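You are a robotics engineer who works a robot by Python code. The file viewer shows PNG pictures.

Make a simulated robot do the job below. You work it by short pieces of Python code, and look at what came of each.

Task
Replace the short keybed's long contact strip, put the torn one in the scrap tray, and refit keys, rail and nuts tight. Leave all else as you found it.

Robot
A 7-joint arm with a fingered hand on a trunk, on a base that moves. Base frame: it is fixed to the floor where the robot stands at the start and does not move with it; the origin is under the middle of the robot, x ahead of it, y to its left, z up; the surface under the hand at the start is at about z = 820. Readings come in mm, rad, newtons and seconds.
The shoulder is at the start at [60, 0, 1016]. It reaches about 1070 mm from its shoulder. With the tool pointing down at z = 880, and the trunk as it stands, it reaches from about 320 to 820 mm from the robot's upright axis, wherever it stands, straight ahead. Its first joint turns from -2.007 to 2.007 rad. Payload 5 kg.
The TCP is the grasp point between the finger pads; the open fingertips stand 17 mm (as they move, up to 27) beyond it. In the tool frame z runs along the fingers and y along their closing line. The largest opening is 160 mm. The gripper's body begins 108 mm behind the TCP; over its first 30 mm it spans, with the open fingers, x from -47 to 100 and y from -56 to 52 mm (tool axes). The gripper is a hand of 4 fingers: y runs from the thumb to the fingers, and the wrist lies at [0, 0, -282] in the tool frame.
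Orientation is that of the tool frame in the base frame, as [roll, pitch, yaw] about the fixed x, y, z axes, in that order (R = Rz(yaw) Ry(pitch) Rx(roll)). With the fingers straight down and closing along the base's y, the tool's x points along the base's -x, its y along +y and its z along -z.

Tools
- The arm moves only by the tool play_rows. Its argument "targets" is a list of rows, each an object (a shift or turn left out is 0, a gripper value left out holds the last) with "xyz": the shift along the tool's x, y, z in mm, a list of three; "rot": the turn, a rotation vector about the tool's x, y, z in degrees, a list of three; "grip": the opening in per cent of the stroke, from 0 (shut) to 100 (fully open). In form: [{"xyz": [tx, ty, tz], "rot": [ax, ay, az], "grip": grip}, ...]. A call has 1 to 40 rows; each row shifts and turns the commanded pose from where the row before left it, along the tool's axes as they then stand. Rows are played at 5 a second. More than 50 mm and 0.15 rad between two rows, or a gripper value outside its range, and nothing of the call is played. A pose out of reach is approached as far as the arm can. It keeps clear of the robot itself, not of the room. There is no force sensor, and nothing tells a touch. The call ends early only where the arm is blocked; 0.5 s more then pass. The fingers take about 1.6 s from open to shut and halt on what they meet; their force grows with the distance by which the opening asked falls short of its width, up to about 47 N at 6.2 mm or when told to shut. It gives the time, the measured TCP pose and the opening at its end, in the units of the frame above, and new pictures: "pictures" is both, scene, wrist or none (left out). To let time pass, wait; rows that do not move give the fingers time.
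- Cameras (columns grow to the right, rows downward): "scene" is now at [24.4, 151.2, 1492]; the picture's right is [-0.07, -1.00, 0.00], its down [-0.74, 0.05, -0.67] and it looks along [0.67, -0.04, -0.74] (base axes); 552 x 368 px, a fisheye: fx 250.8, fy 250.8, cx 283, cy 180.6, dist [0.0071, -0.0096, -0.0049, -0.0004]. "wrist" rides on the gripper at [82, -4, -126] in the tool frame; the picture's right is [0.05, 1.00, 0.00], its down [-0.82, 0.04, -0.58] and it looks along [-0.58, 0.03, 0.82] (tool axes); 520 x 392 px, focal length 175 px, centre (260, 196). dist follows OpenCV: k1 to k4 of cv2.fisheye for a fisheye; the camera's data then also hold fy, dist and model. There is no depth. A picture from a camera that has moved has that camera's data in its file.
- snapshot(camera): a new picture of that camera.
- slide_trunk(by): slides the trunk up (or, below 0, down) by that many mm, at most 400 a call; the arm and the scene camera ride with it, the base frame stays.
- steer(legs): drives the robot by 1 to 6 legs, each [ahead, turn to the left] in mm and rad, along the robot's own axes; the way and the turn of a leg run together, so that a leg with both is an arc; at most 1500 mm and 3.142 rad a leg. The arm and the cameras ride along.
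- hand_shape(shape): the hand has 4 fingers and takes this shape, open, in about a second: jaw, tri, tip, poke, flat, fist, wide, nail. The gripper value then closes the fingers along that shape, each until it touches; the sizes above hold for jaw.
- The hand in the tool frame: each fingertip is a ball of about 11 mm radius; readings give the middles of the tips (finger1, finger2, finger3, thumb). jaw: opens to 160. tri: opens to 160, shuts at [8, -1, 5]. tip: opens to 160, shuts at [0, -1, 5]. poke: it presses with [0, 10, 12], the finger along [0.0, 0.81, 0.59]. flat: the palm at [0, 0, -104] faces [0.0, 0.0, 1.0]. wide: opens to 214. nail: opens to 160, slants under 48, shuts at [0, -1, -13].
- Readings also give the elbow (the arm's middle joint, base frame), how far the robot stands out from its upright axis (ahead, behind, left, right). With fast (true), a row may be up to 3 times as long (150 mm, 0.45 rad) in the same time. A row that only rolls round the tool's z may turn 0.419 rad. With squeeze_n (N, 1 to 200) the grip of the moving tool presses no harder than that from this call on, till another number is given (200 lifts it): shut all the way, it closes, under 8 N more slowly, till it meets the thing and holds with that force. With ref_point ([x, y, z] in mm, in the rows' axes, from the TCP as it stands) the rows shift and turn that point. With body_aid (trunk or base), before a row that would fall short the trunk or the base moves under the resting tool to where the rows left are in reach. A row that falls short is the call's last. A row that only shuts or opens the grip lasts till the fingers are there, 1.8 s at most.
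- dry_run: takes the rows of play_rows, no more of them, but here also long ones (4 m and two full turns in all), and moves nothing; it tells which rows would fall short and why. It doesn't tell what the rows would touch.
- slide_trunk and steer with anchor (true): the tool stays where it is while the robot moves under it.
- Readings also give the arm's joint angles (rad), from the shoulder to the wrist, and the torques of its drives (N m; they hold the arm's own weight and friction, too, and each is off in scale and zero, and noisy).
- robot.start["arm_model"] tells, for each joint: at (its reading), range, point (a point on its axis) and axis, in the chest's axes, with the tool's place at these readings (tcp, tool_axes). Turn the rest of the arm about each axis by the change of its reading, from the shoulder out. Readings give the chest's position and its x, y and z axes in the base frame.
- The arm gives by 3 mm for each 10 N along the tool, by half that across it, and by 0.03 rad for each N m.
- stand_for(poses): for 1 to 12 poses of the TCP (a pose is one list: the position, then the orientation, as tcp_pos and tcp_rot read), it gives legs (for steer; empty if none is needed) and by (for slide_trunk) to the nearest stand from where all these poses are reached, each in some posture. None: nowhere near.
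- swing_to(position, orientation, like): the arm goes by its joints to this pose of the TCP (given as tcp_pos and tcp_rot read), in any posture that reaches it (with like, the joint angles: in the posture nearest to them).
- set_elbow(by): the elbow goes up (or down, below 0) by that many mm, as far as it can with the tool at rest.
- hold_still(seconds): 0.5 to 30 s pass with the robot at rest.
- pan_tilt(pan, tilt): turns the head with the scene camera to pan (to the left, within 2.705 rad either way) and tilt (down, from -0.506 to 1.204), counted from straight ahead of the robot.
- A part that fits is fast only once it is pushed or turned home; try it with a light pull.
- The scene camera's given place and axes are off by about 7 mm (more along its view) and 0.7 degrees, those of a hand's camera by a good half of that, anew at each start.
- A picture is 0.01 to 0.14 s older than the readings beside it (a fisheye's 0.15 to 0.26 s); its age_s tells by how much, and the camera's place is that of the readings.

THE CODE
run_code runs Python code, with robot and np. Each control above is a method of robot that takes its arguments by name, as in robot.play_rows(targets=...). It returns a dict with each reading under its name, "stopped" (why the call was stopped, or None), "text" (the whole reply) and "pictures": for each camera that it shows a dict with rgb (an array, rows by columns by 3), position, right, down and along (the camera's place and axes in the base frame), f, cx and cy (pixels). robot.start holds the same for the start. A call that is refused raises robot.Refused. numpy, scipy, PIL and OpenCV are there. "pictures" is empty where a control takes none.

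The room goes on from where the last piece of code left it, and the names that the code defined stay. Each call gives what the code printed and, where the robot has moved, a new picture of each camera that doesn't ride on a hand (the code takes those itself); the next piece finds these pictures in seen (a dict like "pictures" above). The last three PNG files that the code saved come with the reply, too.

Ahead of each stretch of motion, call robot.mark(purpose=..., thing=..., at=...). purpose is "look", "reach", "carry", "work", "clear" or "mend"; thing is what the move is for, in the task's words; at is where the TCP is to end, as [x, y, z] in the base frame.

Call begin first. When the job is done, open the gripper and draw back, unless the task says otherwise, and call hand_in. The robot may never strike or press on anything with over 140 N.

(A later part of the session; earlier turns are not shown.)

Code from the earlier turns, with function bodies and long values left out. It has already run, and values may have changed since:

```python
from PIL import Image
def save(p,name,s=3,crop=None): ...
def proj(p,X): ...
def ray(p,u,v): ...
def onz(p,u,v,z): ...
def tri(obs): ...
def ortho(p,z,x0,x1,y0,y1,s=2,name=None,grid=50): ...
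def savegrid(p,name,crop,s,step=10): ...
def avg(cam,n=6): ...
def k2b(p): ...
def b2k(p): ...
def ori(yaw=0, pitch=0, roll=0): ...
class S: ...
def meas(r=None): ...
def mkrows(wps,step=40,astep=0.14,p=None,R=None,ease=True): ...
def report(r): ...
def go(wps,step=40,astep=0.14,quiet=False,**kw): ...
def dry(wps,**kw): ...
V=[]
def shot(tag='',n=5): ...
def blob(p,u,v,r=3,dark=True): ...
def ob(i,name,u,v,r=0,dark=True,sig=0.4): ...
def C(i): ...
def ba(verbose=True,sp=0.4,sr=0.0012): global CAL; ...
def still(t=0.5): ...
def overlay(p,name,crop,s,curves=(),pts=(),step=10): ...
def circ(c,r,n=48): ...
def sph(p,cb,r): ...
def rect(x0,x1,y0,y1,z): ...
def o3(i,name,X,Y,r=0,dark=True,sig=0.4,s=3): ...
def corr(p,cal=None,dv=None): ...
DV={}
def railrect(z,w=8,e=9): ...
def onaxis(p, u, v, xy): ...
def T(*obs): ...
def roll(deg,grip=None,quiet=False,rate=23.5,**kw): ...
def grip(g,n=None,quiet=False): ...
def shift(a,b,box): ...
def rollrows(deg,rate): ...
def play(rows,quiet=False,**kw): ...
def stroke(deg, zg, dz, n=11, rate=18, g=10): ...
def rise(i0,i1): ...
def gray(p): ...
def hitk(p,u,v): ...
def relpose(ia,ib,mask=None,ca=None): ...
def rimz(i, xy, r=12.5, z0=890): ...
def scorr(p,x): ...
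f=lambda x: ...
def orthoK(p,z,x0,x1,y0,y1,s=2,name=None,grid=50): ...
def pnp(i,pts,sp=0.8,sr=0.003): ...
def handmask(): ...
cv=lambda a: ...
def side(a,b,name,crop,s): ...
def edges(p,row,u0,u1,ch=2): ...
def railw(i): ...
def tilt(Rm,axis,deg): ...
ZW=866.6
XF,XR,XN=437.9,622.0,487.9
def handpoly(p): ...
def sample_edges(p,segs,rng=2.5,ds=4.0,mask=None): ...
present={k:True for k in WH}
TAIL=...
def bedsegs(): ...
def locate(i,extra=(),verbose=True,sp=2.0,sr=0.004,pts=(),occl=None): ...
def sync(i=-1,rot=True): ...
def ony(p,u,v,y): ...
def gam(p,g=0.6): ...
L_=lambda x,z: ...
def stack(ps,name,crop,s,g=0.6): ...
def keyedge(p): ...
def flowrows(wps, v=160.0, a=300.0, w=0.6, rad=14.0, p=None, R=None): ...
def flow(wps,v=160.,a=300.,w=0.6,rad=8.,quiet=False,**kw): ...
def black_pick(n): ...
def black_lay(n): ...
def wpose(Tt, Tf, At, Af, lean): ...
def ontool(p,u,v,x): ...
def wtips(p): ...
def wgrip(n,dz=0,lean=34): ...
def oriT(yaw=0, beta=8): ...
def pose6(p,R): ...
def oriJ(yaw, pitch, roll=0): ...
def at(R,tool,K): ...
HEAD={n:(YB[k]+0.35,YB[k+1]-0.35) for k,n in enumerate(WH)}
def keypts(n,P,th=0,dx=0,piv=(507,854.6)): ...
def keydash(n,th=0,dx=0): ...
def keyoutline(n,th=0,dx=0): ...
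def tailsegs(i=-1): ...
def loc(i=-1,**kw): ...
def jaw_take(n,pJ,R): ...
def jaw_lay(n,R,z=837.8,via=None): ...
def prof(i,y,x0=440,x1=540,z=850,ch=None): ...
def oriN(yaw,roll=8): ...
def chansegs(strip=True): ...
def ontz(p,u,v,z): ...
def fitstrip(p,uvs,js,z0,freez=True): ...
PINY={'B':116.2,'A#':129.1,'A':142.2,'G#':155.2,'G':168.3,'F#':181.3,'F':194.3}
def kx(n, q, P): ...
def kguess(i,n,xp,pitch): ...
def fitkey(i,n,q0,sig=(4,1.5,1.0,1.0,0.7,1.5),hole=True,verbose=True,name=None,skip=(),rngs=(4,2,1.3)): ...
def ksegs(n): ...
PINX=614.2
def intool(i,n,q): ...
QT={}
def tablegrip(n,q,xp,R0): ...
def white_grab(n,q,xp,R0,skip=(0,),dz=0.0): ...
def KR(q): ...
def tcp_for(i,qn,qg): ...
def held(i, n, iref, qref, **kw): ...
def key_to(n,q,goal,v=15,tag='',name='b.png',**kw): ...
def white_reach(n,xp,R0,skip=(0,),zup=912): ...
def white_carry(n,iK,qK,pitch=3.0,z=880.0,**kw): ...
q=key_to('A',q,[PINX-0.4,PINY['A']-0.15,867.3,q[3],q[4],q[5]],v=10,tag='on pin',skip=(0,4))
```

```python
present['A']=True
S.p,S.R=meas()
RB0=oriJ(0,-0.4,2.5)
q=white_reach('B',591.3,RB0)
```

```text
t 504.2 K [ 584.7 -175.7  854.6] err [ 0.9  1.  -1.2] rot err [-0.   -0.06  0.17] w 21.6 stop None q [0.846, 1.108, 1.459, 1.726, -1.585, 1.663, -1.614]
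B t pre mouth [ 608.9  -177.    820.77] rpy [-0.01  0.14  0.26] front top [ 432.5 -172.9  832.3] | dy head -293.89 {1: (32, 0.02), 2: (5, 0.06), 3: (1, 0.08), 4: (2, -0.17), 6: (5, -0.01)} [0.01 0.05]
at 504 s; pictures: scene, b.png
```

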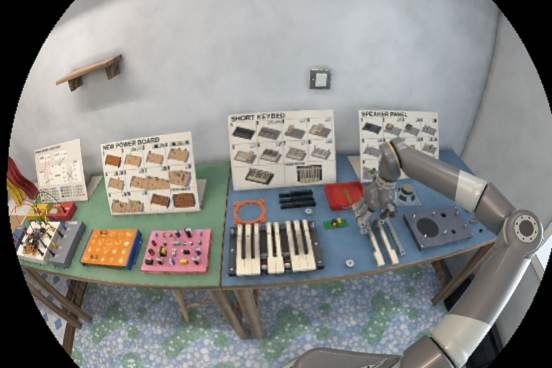

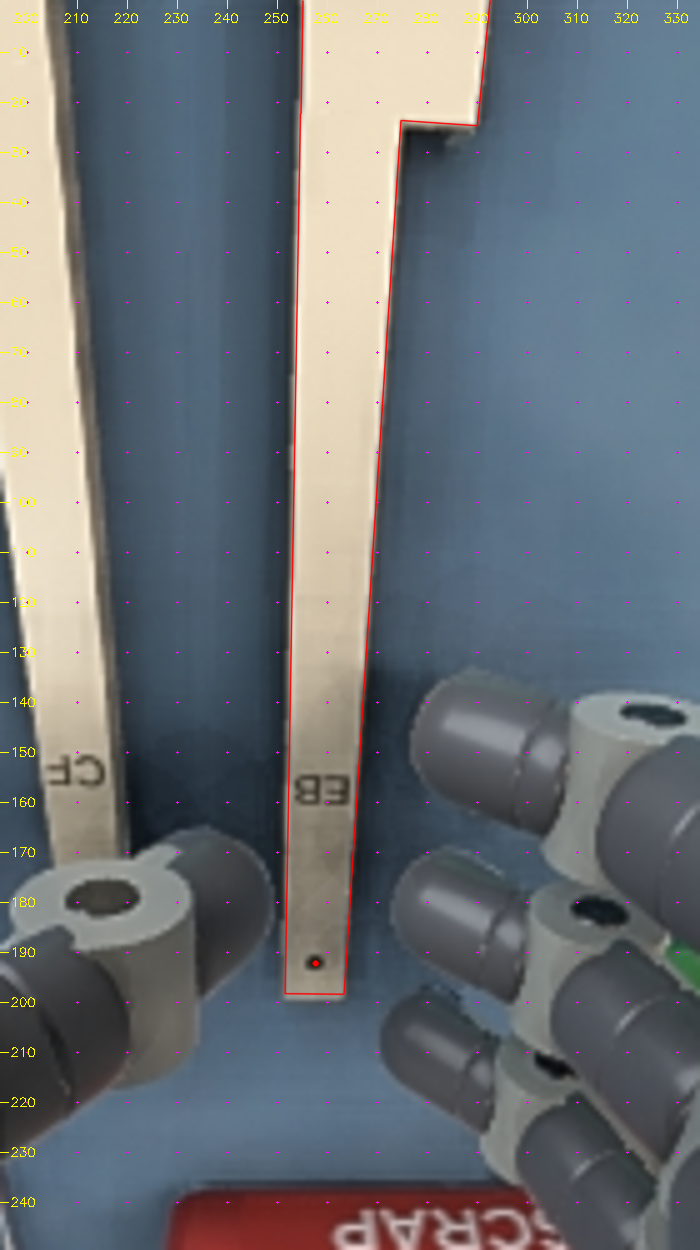

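```python
qB=white_grab('B',q,591.0,RB0,dz=0.9); iKB=len(V)-1
```

```text
target [ 585.7 -176.6  838.8]
t 505.5 K [ 584.7 -176.3  839.1] err [-1.1  0.3  0.3] rot err [-0.   -0.06  0.11] w 21.6 stop None q [0.845, 1.124, 1.438, 1.733, -1.595, 1.635, -1.599]
t 507.0 K [ 584.5 -176.2  838.9] err [-1.2  0.3  0.1] rot err [-0.   -0.06  0.11] w 8.1 stop None q [0.845, 1.124, 1.438, 1.733, -1.595, 1.635, -1.599]
[[29.6, 14.6, 6.2], [-0.5, 13.8, 6.2], [-28.9, 14.0, 6.0], [0.4, -15.6, 4.1]]
B t grip mouth [ 608.06 -176.89  820.25] rpy [-0.03  0.   -0.13] front top [ 431.8 -171.6  832.2] | dy head -292.74 {1: (19, 0.02), 2: (5, -0.14), 4: (1, -0.29), 6: (5, 0.03)} [ 0.01 -0.19]
[-23.62  -0.93   6.47] [102.43  -0.73   7.25]
t 508.1 K [ 585.  -176.9  852.9] err [-0.8 -0.4  0.1] rot err [-0.   -0.06  0.11] w 8.1 stop None q [0.848, 1.11, 1.459, 1.723, -1.588, 1.665, -1.618]
B t up mouth [ 608.54 -177.68  834.06] rpy [-0.02 -0.1  -0.18] front top [ 432.3 -172.2  846.4] | dy head -293.41 {1: (19, 0.01), 2: (5, -0.12), 4: (1, -0.31), 6: (5, -0.01)} [-0.02 -0.12]
[-23.64  -1.01   6.66] [102.41  -0.71   7.2 ]
at 508 s; pictures: scene, b.png
```

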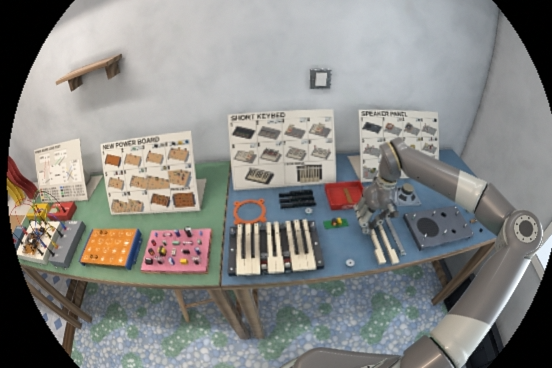

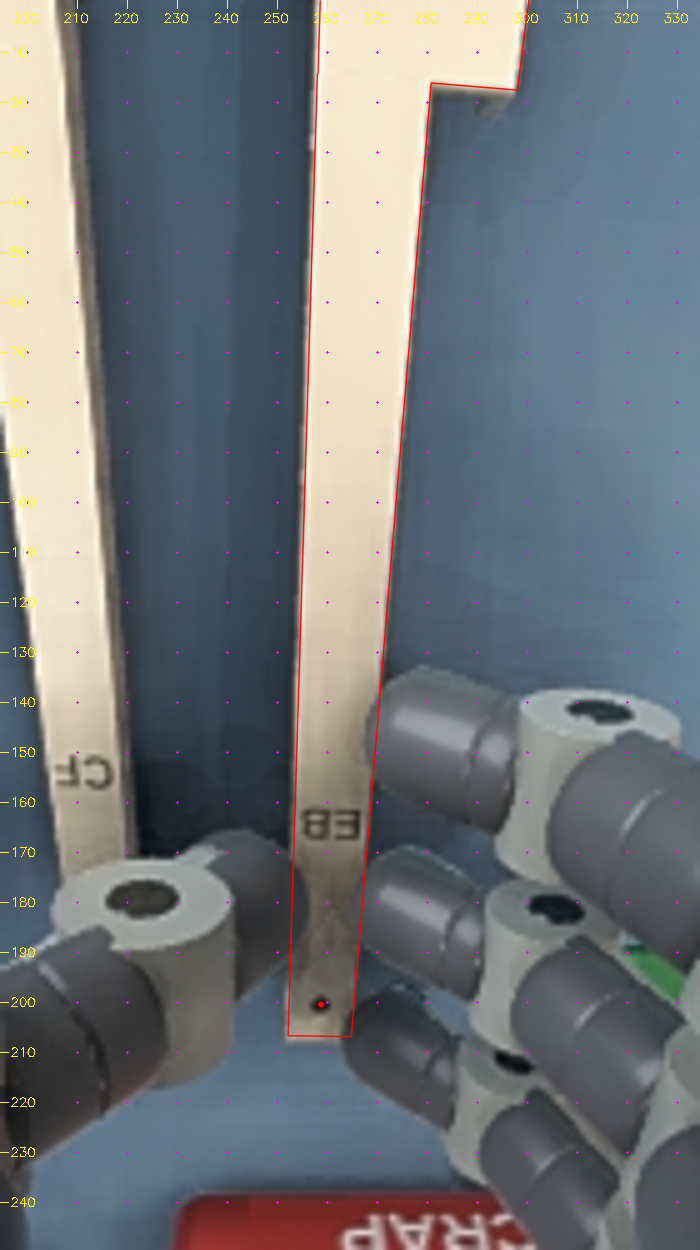

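```python
q=white_carry('B',iKB,qB,pitch=3.2,z=880.5,skip=(0,3,4))
```

```text
[589.6 116.9 897.9]
t 512.9 K [592.7 118.  899.1] err [3.1 1.1 1.1] rot err [ 0.04 -0.02 -0.46] w 8.1 stop None q [0.358, 1.051, 1.539, 1.751, -1.585, 1.663, -1.059]
B hover 125 3 res 0.21 tcp [593.04 116.07 899.99] d [ 0.34 -1.93  0.89] [ 0.13 -0.21  0.01]
B hover mouth [617.98 115.31 882.41] rpy [ 0.26  3.14 -0.49] front top [441.3 121.7 884.8] | dy head 0.35 {1: (18, 0.01), 2: (3, -0.21), 6: (5, 0.15)} [ 0.05 -0.1 ]
   shift in hand [ 0.25  0.04 -0.23  0.08 -0.29 -0.03]
at 513 s; pictures: scene, b.png
```

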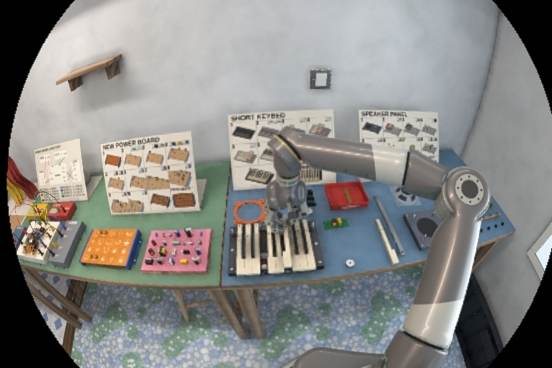

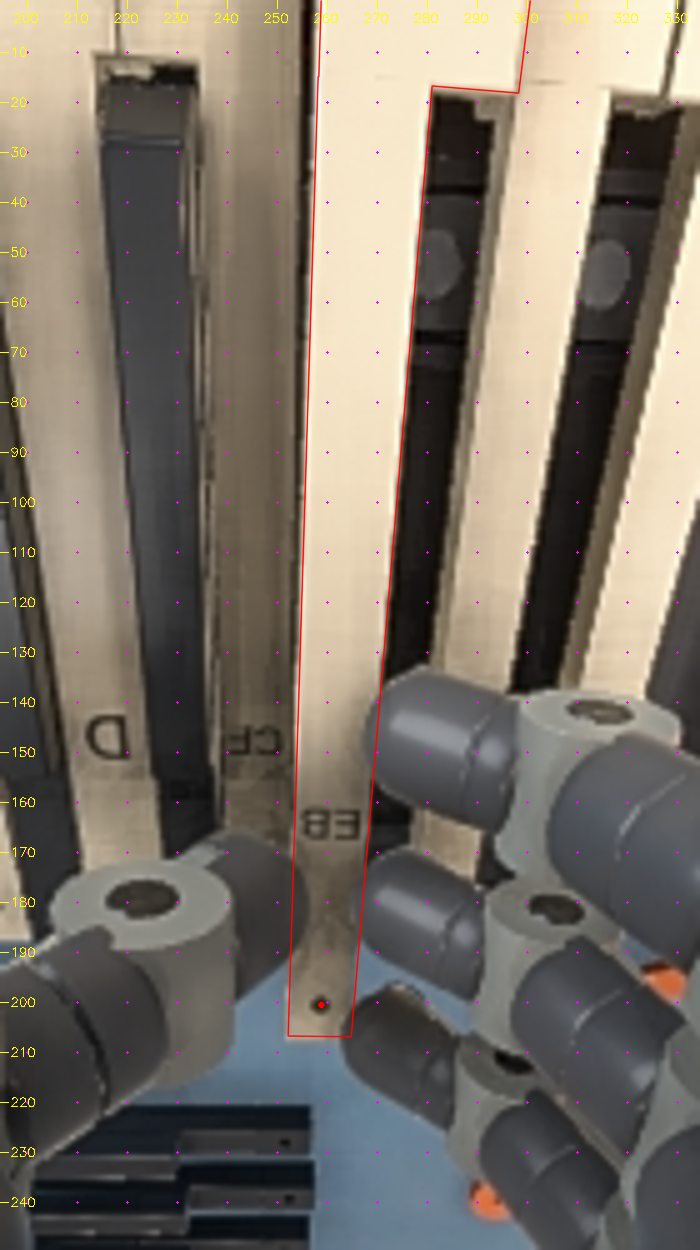

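```python
q=key_to('B',q,[PINX+0.3,PINY['B'],878.2,q[3],q[4],0.0],tag='align',skip=(0,3,4))
```

```text
t 514.0 K [588.  117.1 893.7] err [-1.6  0.3 -2.1] rot err [-0.19  0.15  0.07] w 8.1 stop None q [0.361, 1.056, 1.538, 1.766, -1.587, 1.653, -1.054]
B align 121 3 res 0.26 tcp [589.6  117.21 895.14] d [1.61 0.16 1.44] [ 0.12 -0.12  0.06]
B align mouth [614.59 116.72 877.4 ] rpy [0.27 2.8  0.17] front top [437.9 121.  880.8] | dy head 0.02 {1: (18, 0.01), 2: (3, -0.2), 6: (5, 0.09)} [ 0.03 -0.1 ]
   shift in hand [ 0.05  0.01 -0.14  0.08 -0.3   0.02]
at 514 s; pictures: scene, b.png
```

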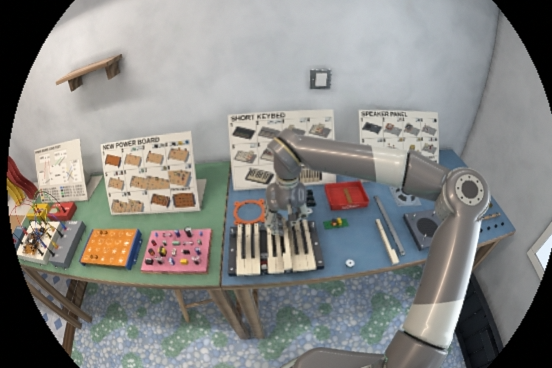

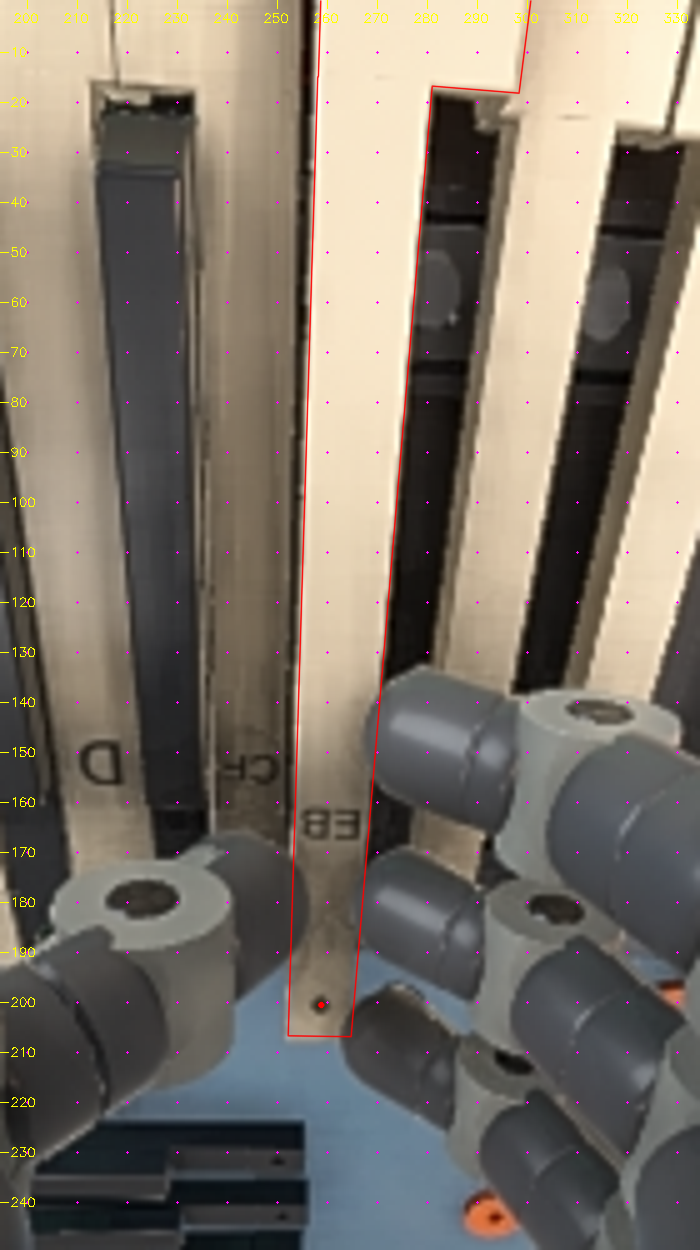

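```python
robot.mark(purpose='work',thing='white key B',at=list(k2b([589.5,117,886])))
q=key_to('B',q,[PINX+0.2,PINY['B']+0.4,872.5,q[3],q[4],q[5]],v=10,tag='tip',skip=(0,3,4)); print(S.last['fingertips'])
side(V[-2],V[-1],'a.png',(200,0,340,120),4)
```

```text
t 514.9 K [587.1 118.4 889.3] err [-2.3  1.3 -0.9] rot err [-0.12  0.12 -0.06] w 8.1 stop None q [0.361, 1.059, 1.532, 1.775, -1.59, 1.644, -1.045]
B tip 120 3 res 0.25 tcp [588.63 117.33 890.58] d [ 1.52 -1.11  1.28] [ 0.11 -0.13  0.03]
B tip mouth [613.68 116.89 872.7 ] rpy [0.33 2.53 0.19] front top [437.  121.1 876.9] | dy head 0.11 {1: (19, -0.01), 2: (3, -0.17), 6: (5, 0.06)} [-0.01 -0.09]
   shift in hand [ 0.05  0.07 -0.15  0.07 -0.29  0.06]
[[29.6, 14.6, 6.2], [-0.5, 13.8, 6.2], [-29.0, 13.7, 5.6], [0.4, -15.6, 4.1]]
at 515 s; pictures: scene, b.png, a.png
```

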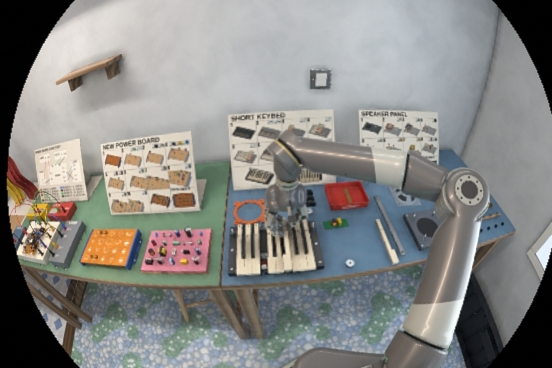

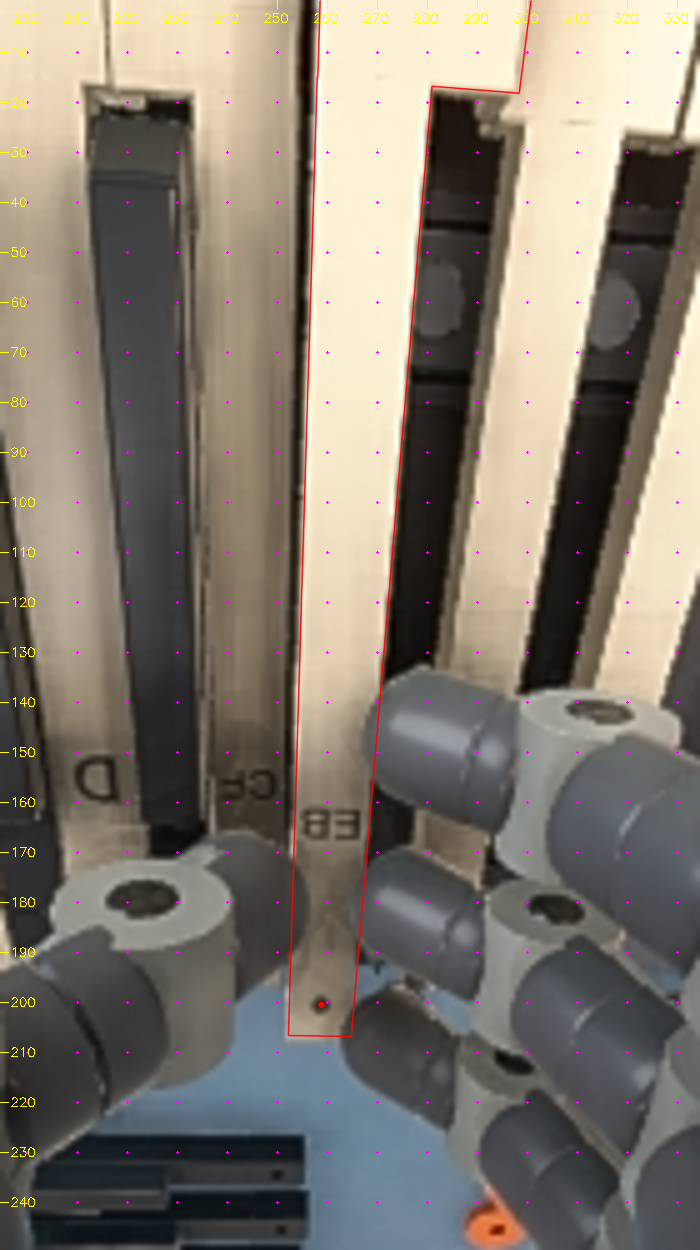

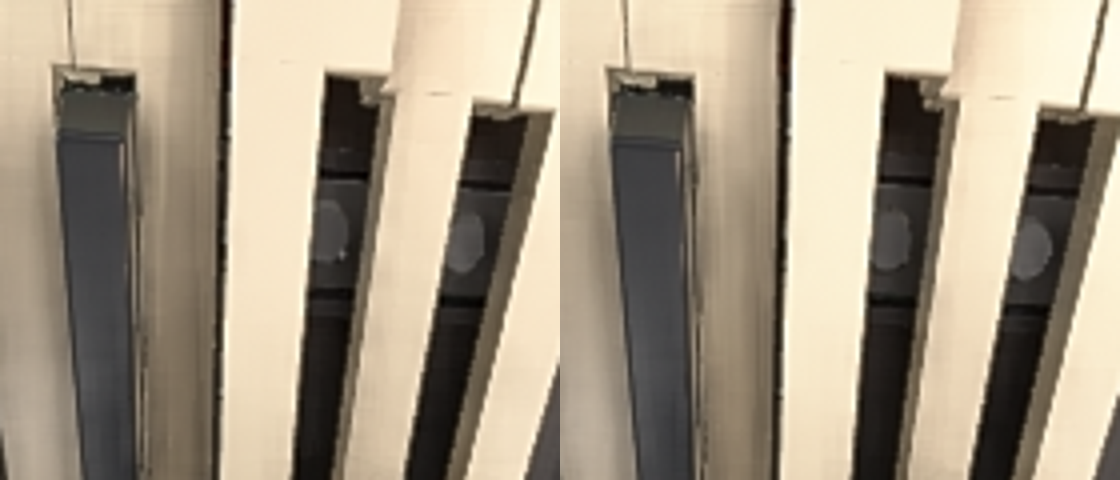

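```python
q=key_to('B',q,[PINX-0.2,PINY['B']+0.3,868.4,q[3],q[4],q[5]],v=10,tag='on pin',skip=(0,3,4)); print(S.last['fingertips'])
```

```text
t 515.8 K [588.5 116.7 886.9] err [-0.5 -0.3  0.6] rot err [-0.05 -0.04  0.03] w 8.2 stop None q [0.363, 1.063, 1.531, 1.778, -1.592, 1.634, -1.04]
B on pin 124 3 res 0.3 tcp [589.09 117.09 887.94] d [0.6  0.43 1.04] [ 0.13 -0.25 -0.01]
B on pin mouth [614.39 116.46 870.17] rpy [ 0.48  2.72 -0.07] front top [437.7 121.5 873.8] | dy head 0.34 {1: (20, -0.01), 2: (3, -0.03), 6: (5, 0.17)} [-0.   -0.01]
   shift in hand [ 0.16 -0.23 -0.02  0.08 -0.1  -0.27]
[[29.6, 14.6, 6.2], [-0.5, 13.8, 6.2], [-29.0, 13.7, 5.6], [0.4, -15.6, 4.1]]
at 516 s; pictures: scene, b.png
```

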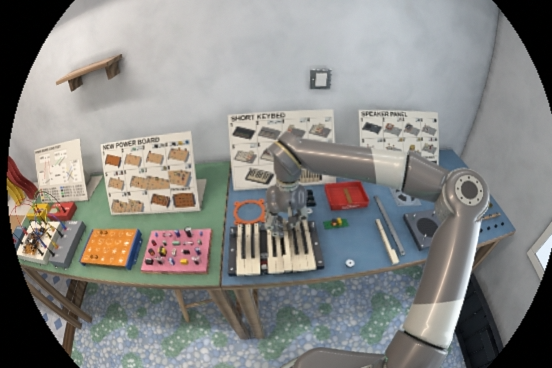

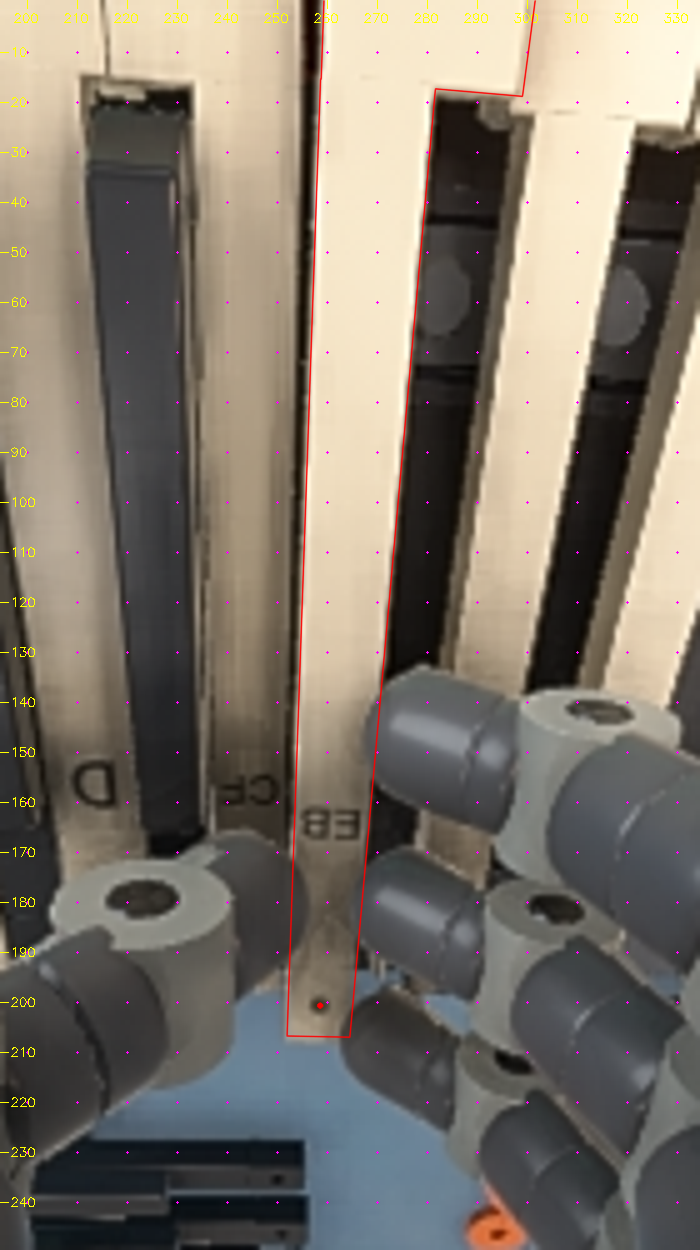

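```python
robot.mark(purpose='clear',thing='white key B',at=list(k2b([589,117,912])))
grip(9,quiet=True); play([{}]); shot('B fitted',6); loc(); qq=fitkey(-1,'B',[PINX,PINY['B'],854.6,0,0,0],hole=False,sig=(2,1.5,1.5,0.5,0.6,1.0),xr=4,name='a.png',skip=(0,3,4))
Image.fromarray(V[-1]['rgb']).resize((1040,784),Image.BICUBIC).save('b.png')
```

```text
t 517.6 K [588.8 118.4 884.3] err [-0.2  1.4 -2. ] rot err [-0.05  0.19 -0.03] w 15.2 stop None q [0.36, 1.065, 1.525, 1.777, -1.592, 1.635, -1.04]
B fitted 123 3 res 0.3 tcp [589.42 117.23 885.26] d [ 0.63 -1.13  0.96] [ 0.09 -0.11  0.01]
B fitted mouth [613.99 115.89 854.59] rpy [ 0.   -0.02  0.17] front top [437.7 120.3 866.7] | dy head -0.75 {1: (32, 0.0), 2: (5, 0.0), 6: (5, -0.01)}
at 518 s; pictures: scene, a.png, b.png
```

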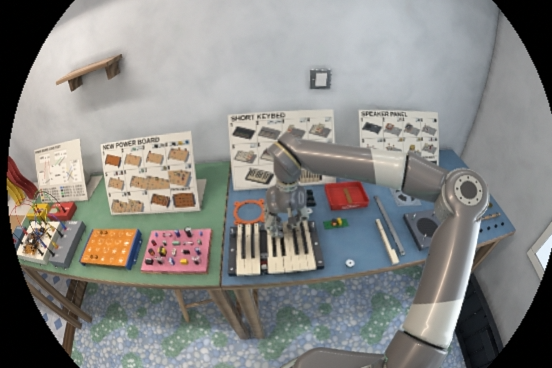

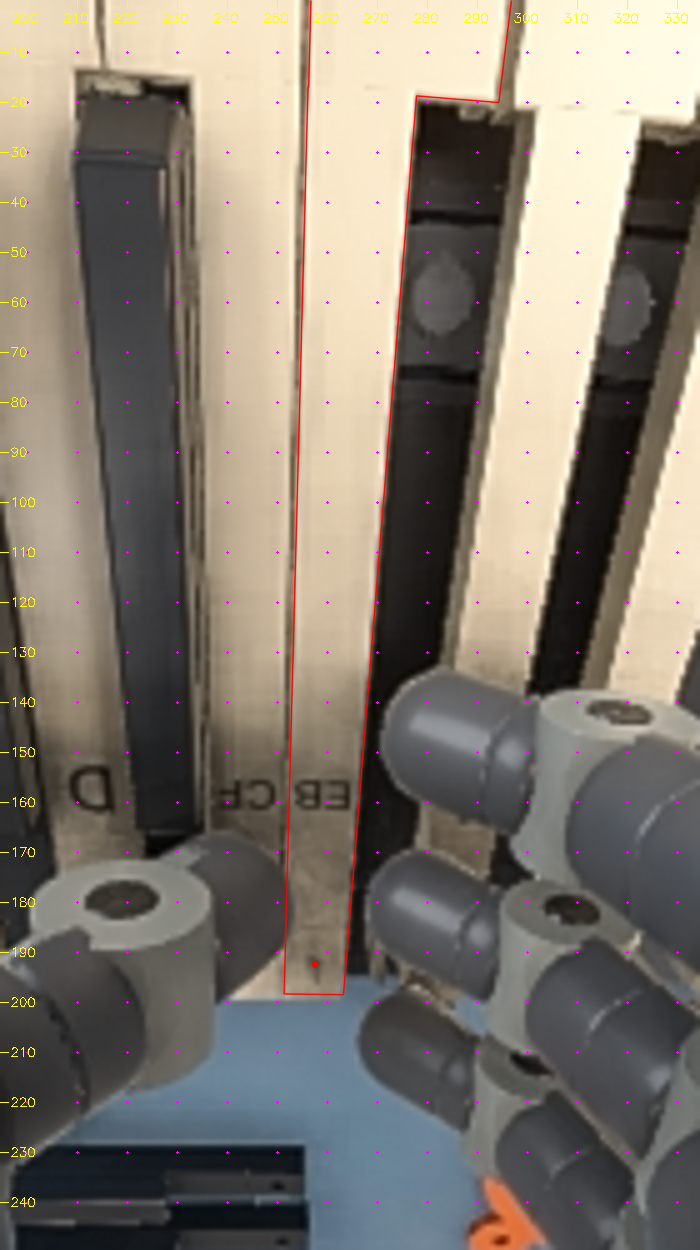

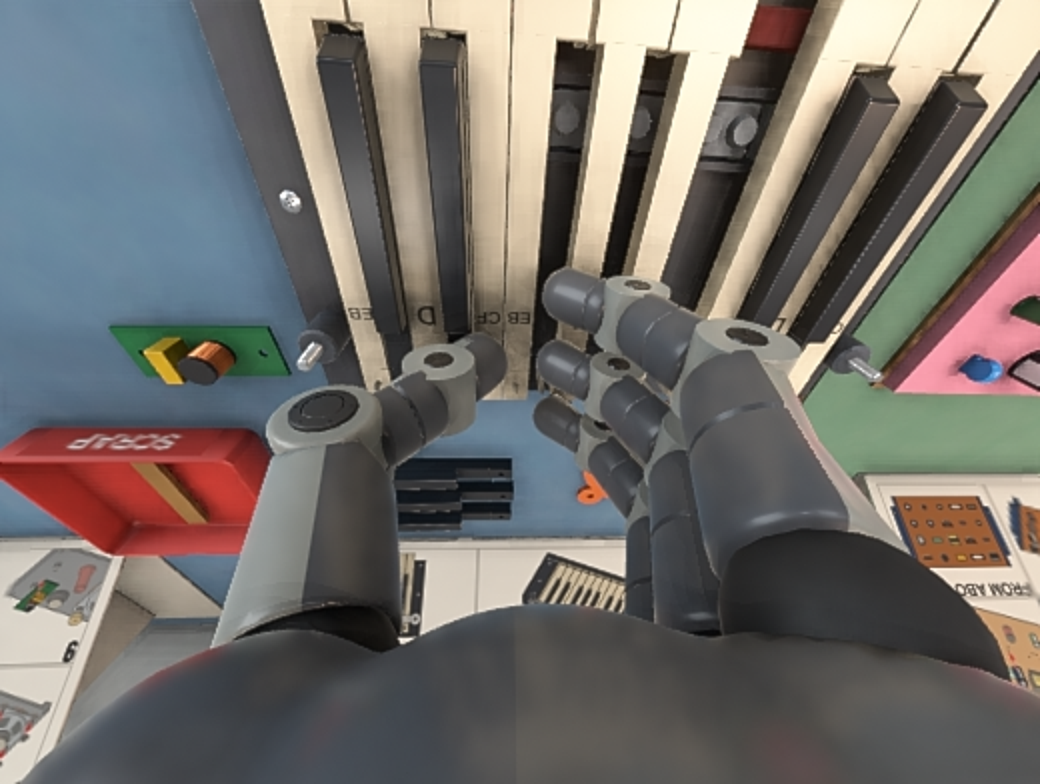

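```python
present['B']=True
PINY['F']=194.2
PINALL={'E2':48.0,'D2':75.1,'C2':103.0,'B':116.2,'A':142.2,'G':168.3,'F':194.2,'E1':207.4,'D1':235.2,'C1':262.5}
for i in (93,95):
    p=C(i); print(b2k(p['position']).round(1),DV.get(i))
    overlay(gam(p,0.8),'c%d.png'%i,(170,120,330,200),8,curves=[np.array([[623.6,100,ZW],[623.6,270,ZW]]),np.array([[604,100,ZW],[604,270,ZW]])],pts=[[PINX,y,z] for y in PINALL.values() for z in (ZW,873)])
overlay(gam(C(119),0.8),'c119.png',(200,195,300,240),10,curves=[np.array([[623.6,100,ZW],[623.6,270,ZW]]),np.array([[604,100,ZW],[604,270,ZW]])],pts=[[PINX,168.4,ZW]])
```

```text
[ 655.   205.  1034.8] [-0.77 -0.99  0.16  0.   -0.    0.  ]
[ 658.6  204.9 1018.5] [ 0.39 -0.88  0.98  0.   -0.01  0.  ]
at 518 s; pictures: c93.png, c95.png, c119.png
```

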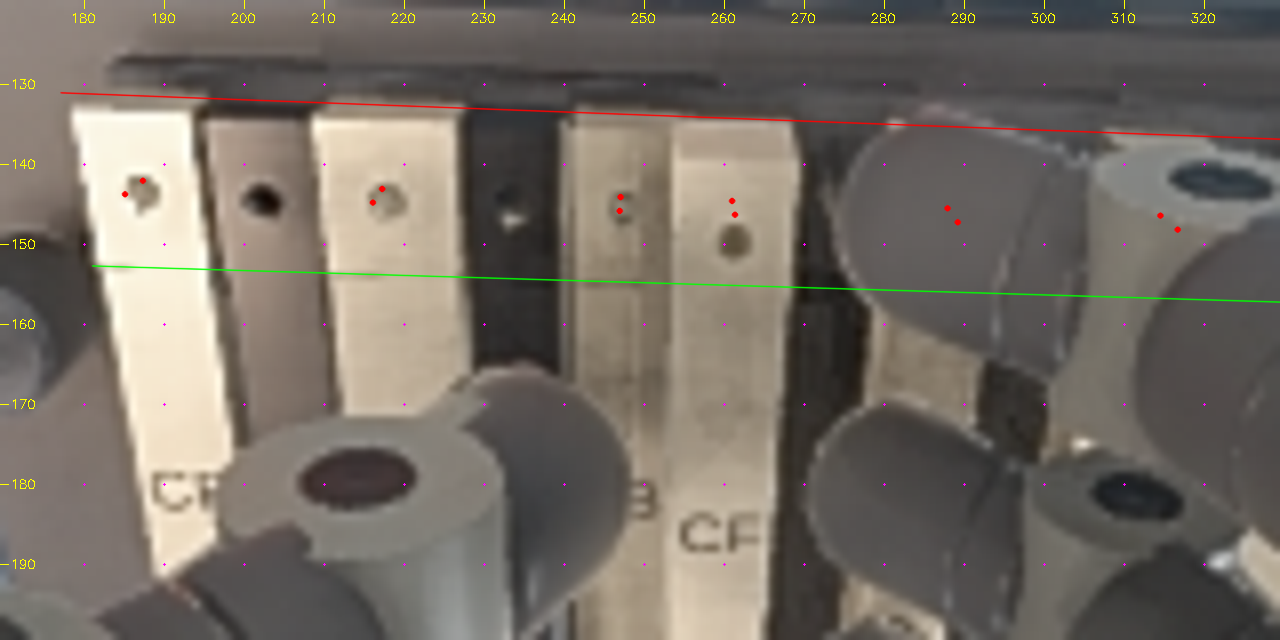

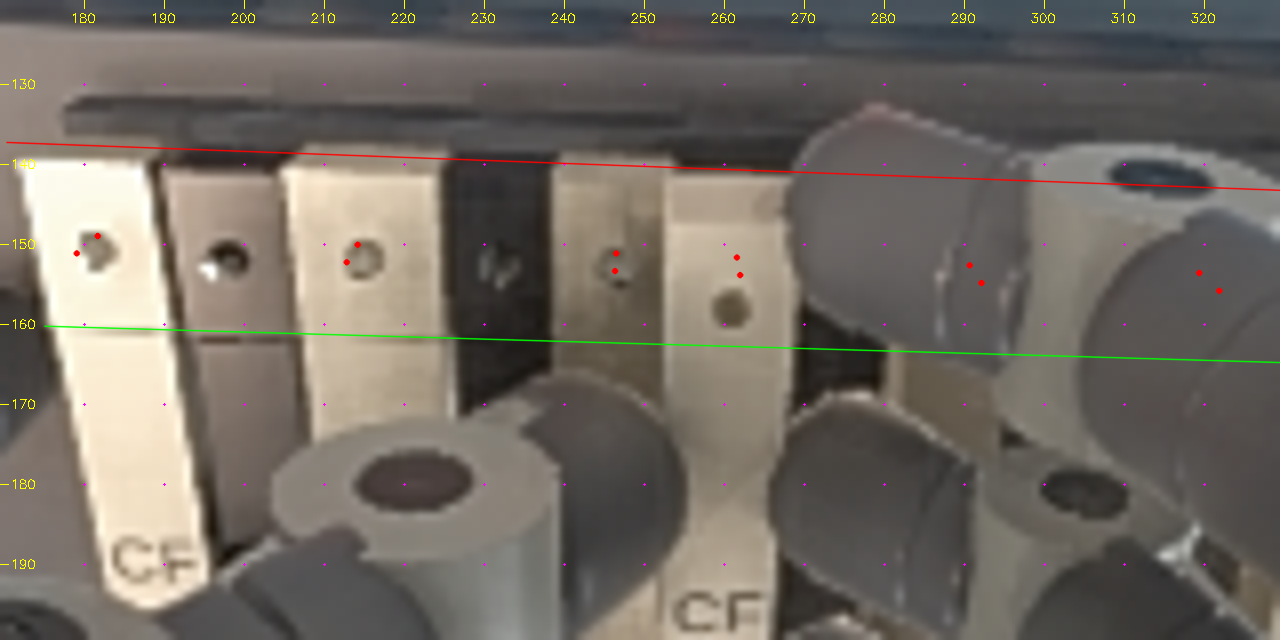

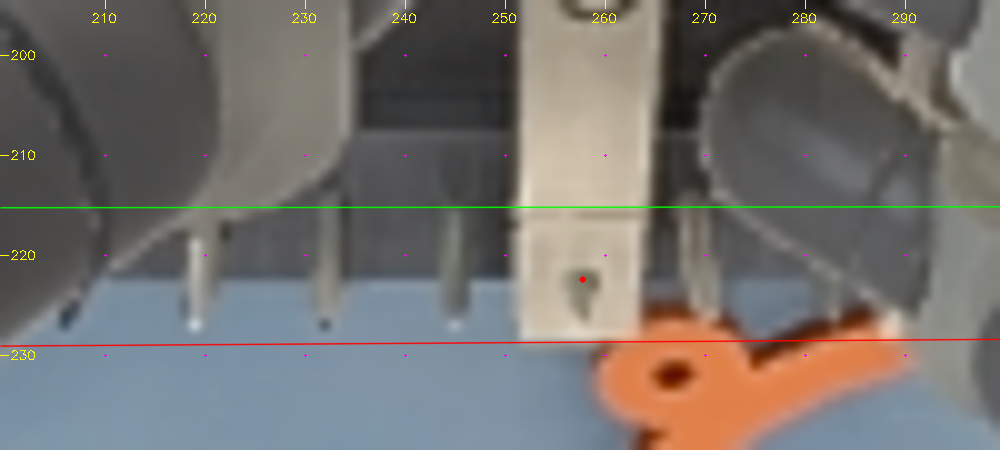

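```python
PINX,XN_,XE_=612.9,487.9,622.0
for i,n,xp,pt in ((94,'F',591,6.5),(95,'F',591,6.5),(96,'F',591,6.5),(99,'F',591,0)):
    q0=kguess(i,n,xp,pt); q0[2]+=3 if i<99 else 0
    q=fitkey(i,n,q0,skip=(1,2,4),sig=(4,1.5,2,0.6,0.6,1.5),xr=3); print(*intool(i,n,q))
QT['F']=q
def keyover(i,n,q,name,crop,s):
    h,t=HEAD[n],TAIL[n]; O=[[XF,h[0],ZW],[XF,h[1],ZW],[XN,h[1],ZW],[XN,t[1],ZW],[XR,t[1],ZW],[XR,t[0],ZW],[XN,t[0],ZW],[XN,h[0],ZW],[XF,h[0],ZW]]
    overlay(C(i),name,crop,s,curves=[kx(n,q,O)],pts=[kx(n,q,[PINX,PINY[n],ZW])])
keyover(99,'F',q,'a.png',(215,130,305,310),7)
savegrid(V[95],'b.png',(215,130,305,310),7)
```

```text
F jaw open mouth [615.25 194.39 870.98] rpy [0.12 7.13 0.26] front top [440.1 188.7 861.2] | dy head -0.52 {0: (32, 0.17), 3: (11, -0.49), 5: (12, 0.01), 7: (5, -0.01)} [0.54 0.01]
[21.33  0.2   4.08] [-103.57    0.24    9.01]
F jaw grip mouth [614.82 195.13 870.56] rpy [0.24 7.07 0.48] front top [439.7 188.7 860.9] | dy head -0.39 {0: (20, 0.29), 3: (11, -0.39), 5: (12, 0.01), 7: (5, 0.01)} [0.61 0.01]
[20.64 -0.63  3.82] [-104.28   -0.29    8.25]
F jaw up8 mouth [615.1  195.41 878.99] rpy [0.4  7.55 0.37] front top [440.1 189.3 867.9] | dy head 0.15 {0: (19, 0.22), 3: (11, -0.27), 5: (12, 0.01), 7: (5, 0.02)} [0.45 0.01]
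[20.53 -0.54  4.14] [-104.35   -0.59    9.45]
F rel mouth [ 603.99 -220.58  820.46] rpy [ 0.11 -0.79 -0.56] front top [ 429.1 -223.8  834.9] | dy head -413.33 {0: (26, 0.08), 3: (11, -0.09), 5: (12, 0.09), 7: (5, 0.23)} [ 0.34 -0.01]
[21.64  0.14  7.03] [-103.34   -1.16    8.88]
at 518 s; pictures: a.png, b.png
```

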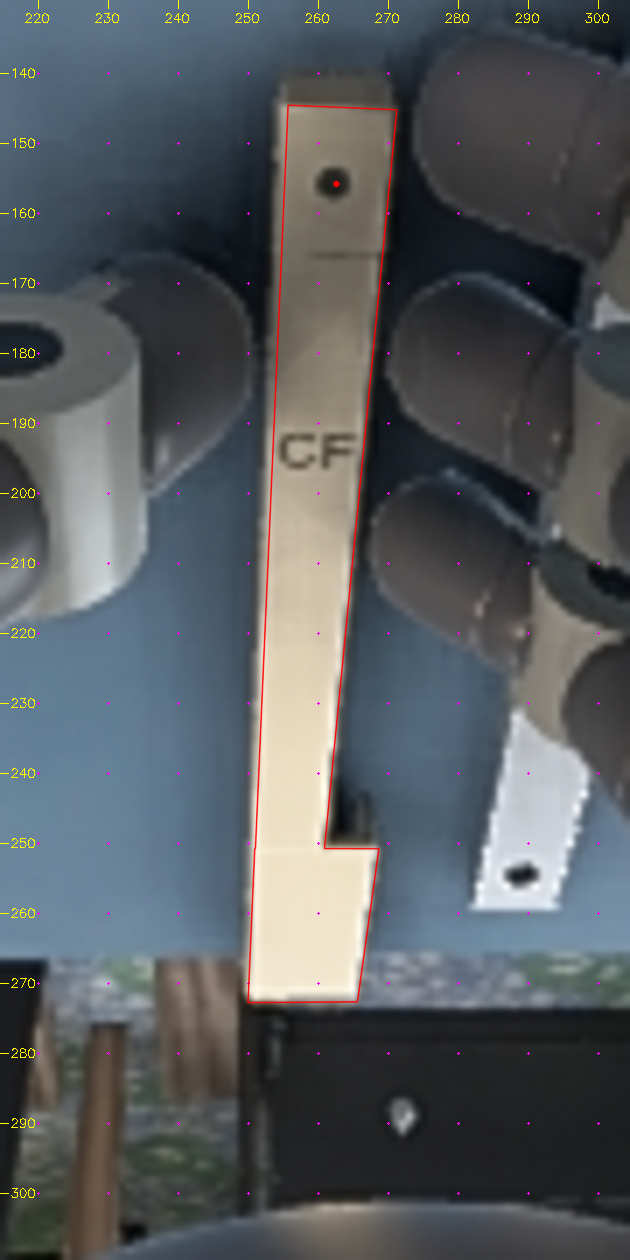

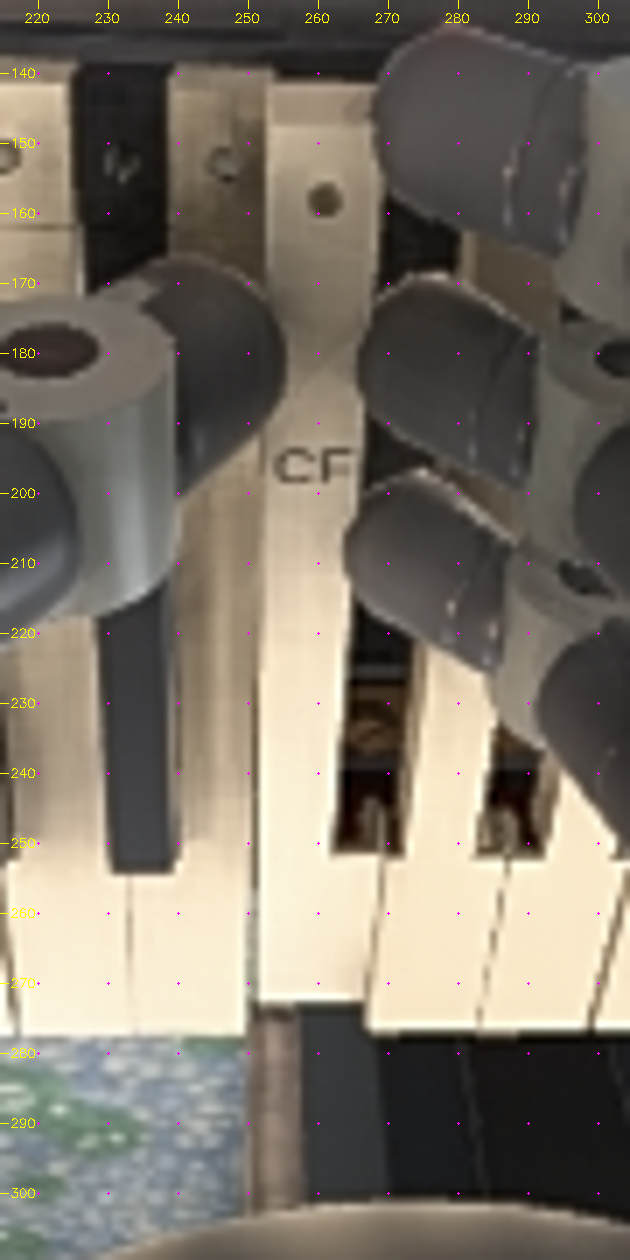

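```python
_ks=ksegs
def ksegs(n):
    s=_ks(n)
    if n=='F':
        y=PINY[n]-6.65; s[0]=([XN+3,y,ZW],[XR-2,y,ZW],[0,1,0])
    return s
q=fitkey(99,'F',QT['F'],skip=(1,2,4),sig=(4,1.5,2,0.6,0.3,1.5),xr=3); QT['F']=q
S.p,S.R=meas()
RF0=oriJ(-180,-0.4,-2.5)
q0=QT['F'].copy(); q0[0]=604.6; q0[2]=821.6; q0[3:5]=0
pt,Rt=tablegrip('F',q0,590.5,RF0); k=b2k(S.p); print(pt)
wps=[dict(p=[k[0],k[1],915],v=110,g=13),dict(p=[(k[0]+pt[0])/2,(k[1]+pt[1])/2,925],R=oriJ(-90,0,0)),dict(p=[pt[0],pt[1],905],R=Rt),dict(p=pt+[0,0,17],v=90)]
rows=flowrows(wps,230,300,0.7,10); print(len(rows)); print(robot.dry_run(targets=rows[:40])['text'])
robot.mark(purpose='reach',thing='white key F',at=list(k2b(pt)))
flow(wps,v=230,a=300,w=0.7,rad=10)
shot('F t pre',5)
q=fitkey(-1,'F',q0,sig=(4,3,2,0.4,0.4,1.5),skip=(1,2,4),rngs=(3.5,2,1.3),xr=3); keyover(-1,'F',q,'a.png',(215,110,305,310),6)
```

```text
F rel mouth [ 603.43 -220.35  819.36] rpy [-0.02 -1.06 -0.51] front top [ 428.6 -223.7  834.6] | dy head -413.2 {0: (25, -0.05), 3: (11, 0.07), 5: (12, 0.06), 7: (5, 0.14)} [-0.07 -0.02]
[ 582.23 -220.72  838.83]
42
every row is in reach
fingertips at the last pose, as now bent (base frame): [[656.0, -17.0, 872.0], [627.0, -25.0, 872.0], [599.0, -35.0, 872.0], [616.0, 8.0, 873.0]]
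t 526.9 K [ 582.1 -222.   858. ] err [-0.1 -1.2  2.2] rot err [-0.22  0.23 -0.23] w 19.4 stop None q [0.862, 1.056, 1.408, 1.698, -1.614, 1.672, 1.485]
F t pre mouth [ 605.55 -221.47  822.13] rpy [-0.13  0.05 -0.63] front top [ 430.5 -224.4  834. ] | dy head -414.0 {0: (32, -0.04), 3: (11, 0.05), 5: (12, -0.04), 7: (5, -0.12)} [-0.42  0.01]
at 527 s; pictures: scene, a.png
```

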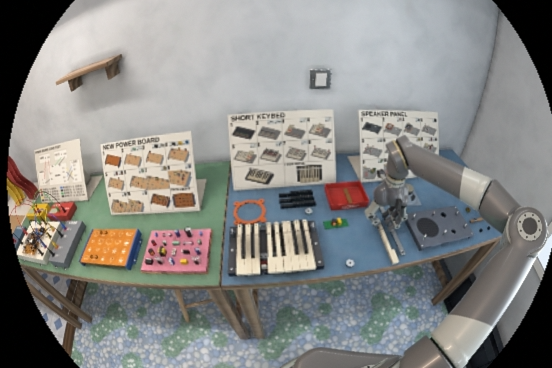

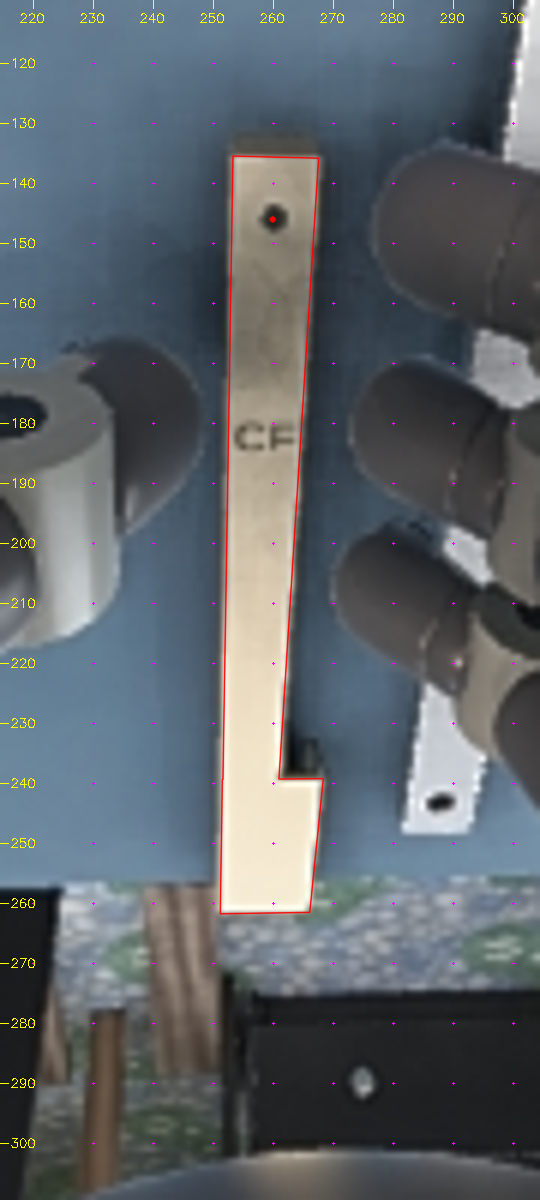

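```python
def ksegs(n):
    s=_ks(n)
    if n=='F':
        y=PINY[n]-6.45; s[0]=([XN+3,y,ZW],[XR-2,y,ZW],[0,1,0])
    return s
def white_grab(n,q,xp,R0,dz=0.0,**kw):
    sync(-1,rot=True)
    R=tilt(R0,[0,0,1],q[5]-0.4); pt=at(R,[0,-0.8,5.2+dz],kx(n,q,[xp,PINY[n],ZW])); print('target',pt.round(1))
    flow([dict(p=pt,R=R)],v=30,a=100)
    r=play([{'grip':0}]+[{}]*3,squeeze_n=15); print(r['fingertips'])
    shot(n+' t grip',4); q1=fitkey(-1,n,q,sig=(3,2,2,0.3,0.2,1.5),**kw); print(*intool(-1,n,q1))
    k=b2k(S.p); robot.mark(purpose='carry',thing='white key '+n,at=list(k2b([xp,PINY[n],886])))
    flow([dict(p=k+[0,0,14])],v=30,a=100)
    shot(n+' t up',5); q2=held(-1,n,len(V)-2,q1,**kw); print(*intool(-1,n,q2)); return q2
qF=white_grab('F',q,590.3,RF0,dz=0.7,skip=(1,2,4),xr=3); iKF=len(V)-1; keyover(-1,'F',qF,'a.png',(215,110,305,310),6)
```

```text
target [ 583.  -221.7  840. ]
t 528.2 K [ 581.1 -222.4  840.8] err [-1.9 -0.7  0.8] rot err [ 0.17 -0.17  0.34] w 19.4 stop None q [0.864, 1.079, 1.391, 1.714, -1.623, 1.634, 1.503]
t 529.6 K [ 580.8 -222.2  840.8] err [-2.1 -0.4  0.8] rot err [ 0.12 -0.06  0.28] w 5.2 stop None q [0.864, 1.079, 1.391, 1.714, -1.623, 1.635, 1.503]
[[29.9, 12.2, 5.8], [0.0, 12.5, 7.1], [-30.0, 12.6, 7.1], [-0.7, -16.4, 4.3]]
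F t grip mouth [ 604.38 -221.61  822.21] rpy [-0.03 -0.09 -1.28] front top [ 429.3 -222.6  834.5] | dy head -412.46 {0: (17, -0.0), 3: (11, -0.02), 5: (12, 0.05), 7: (5, 0.17)} [-0.02 -0.01]
[23.59 -1.13  6.41] [-101.41   -2.3     6.91]
t 530.8 K [ 581.5 -222.5  854.3] err [-1.5 -0.8  0.3] rot err [ 0.17 -0.17  0.28] w 5.3 stop None q [0.866, 1.056, 1.4, 1.705, -1.606, 1.649, 1.487]
F t up mouth [ 605.2  -222.1   835.83] rpy [ 0.1   0.47 -1.55] front top [ 430.  -222.3  846.4] | dy head -412.27 {0: (15, 0.0), 3: (11, -0.01), 5: (12, -0.02), 7: (5, -0.06)} [-0.01  0.01]
   shift in hand [ 0.15 -0.18  0.07  0.07  0.45 -0.27]
[23.65 -0.94  6.35] [-101.33   -2.75    7.81]
at 531 s; pictures: scene, a.png
```

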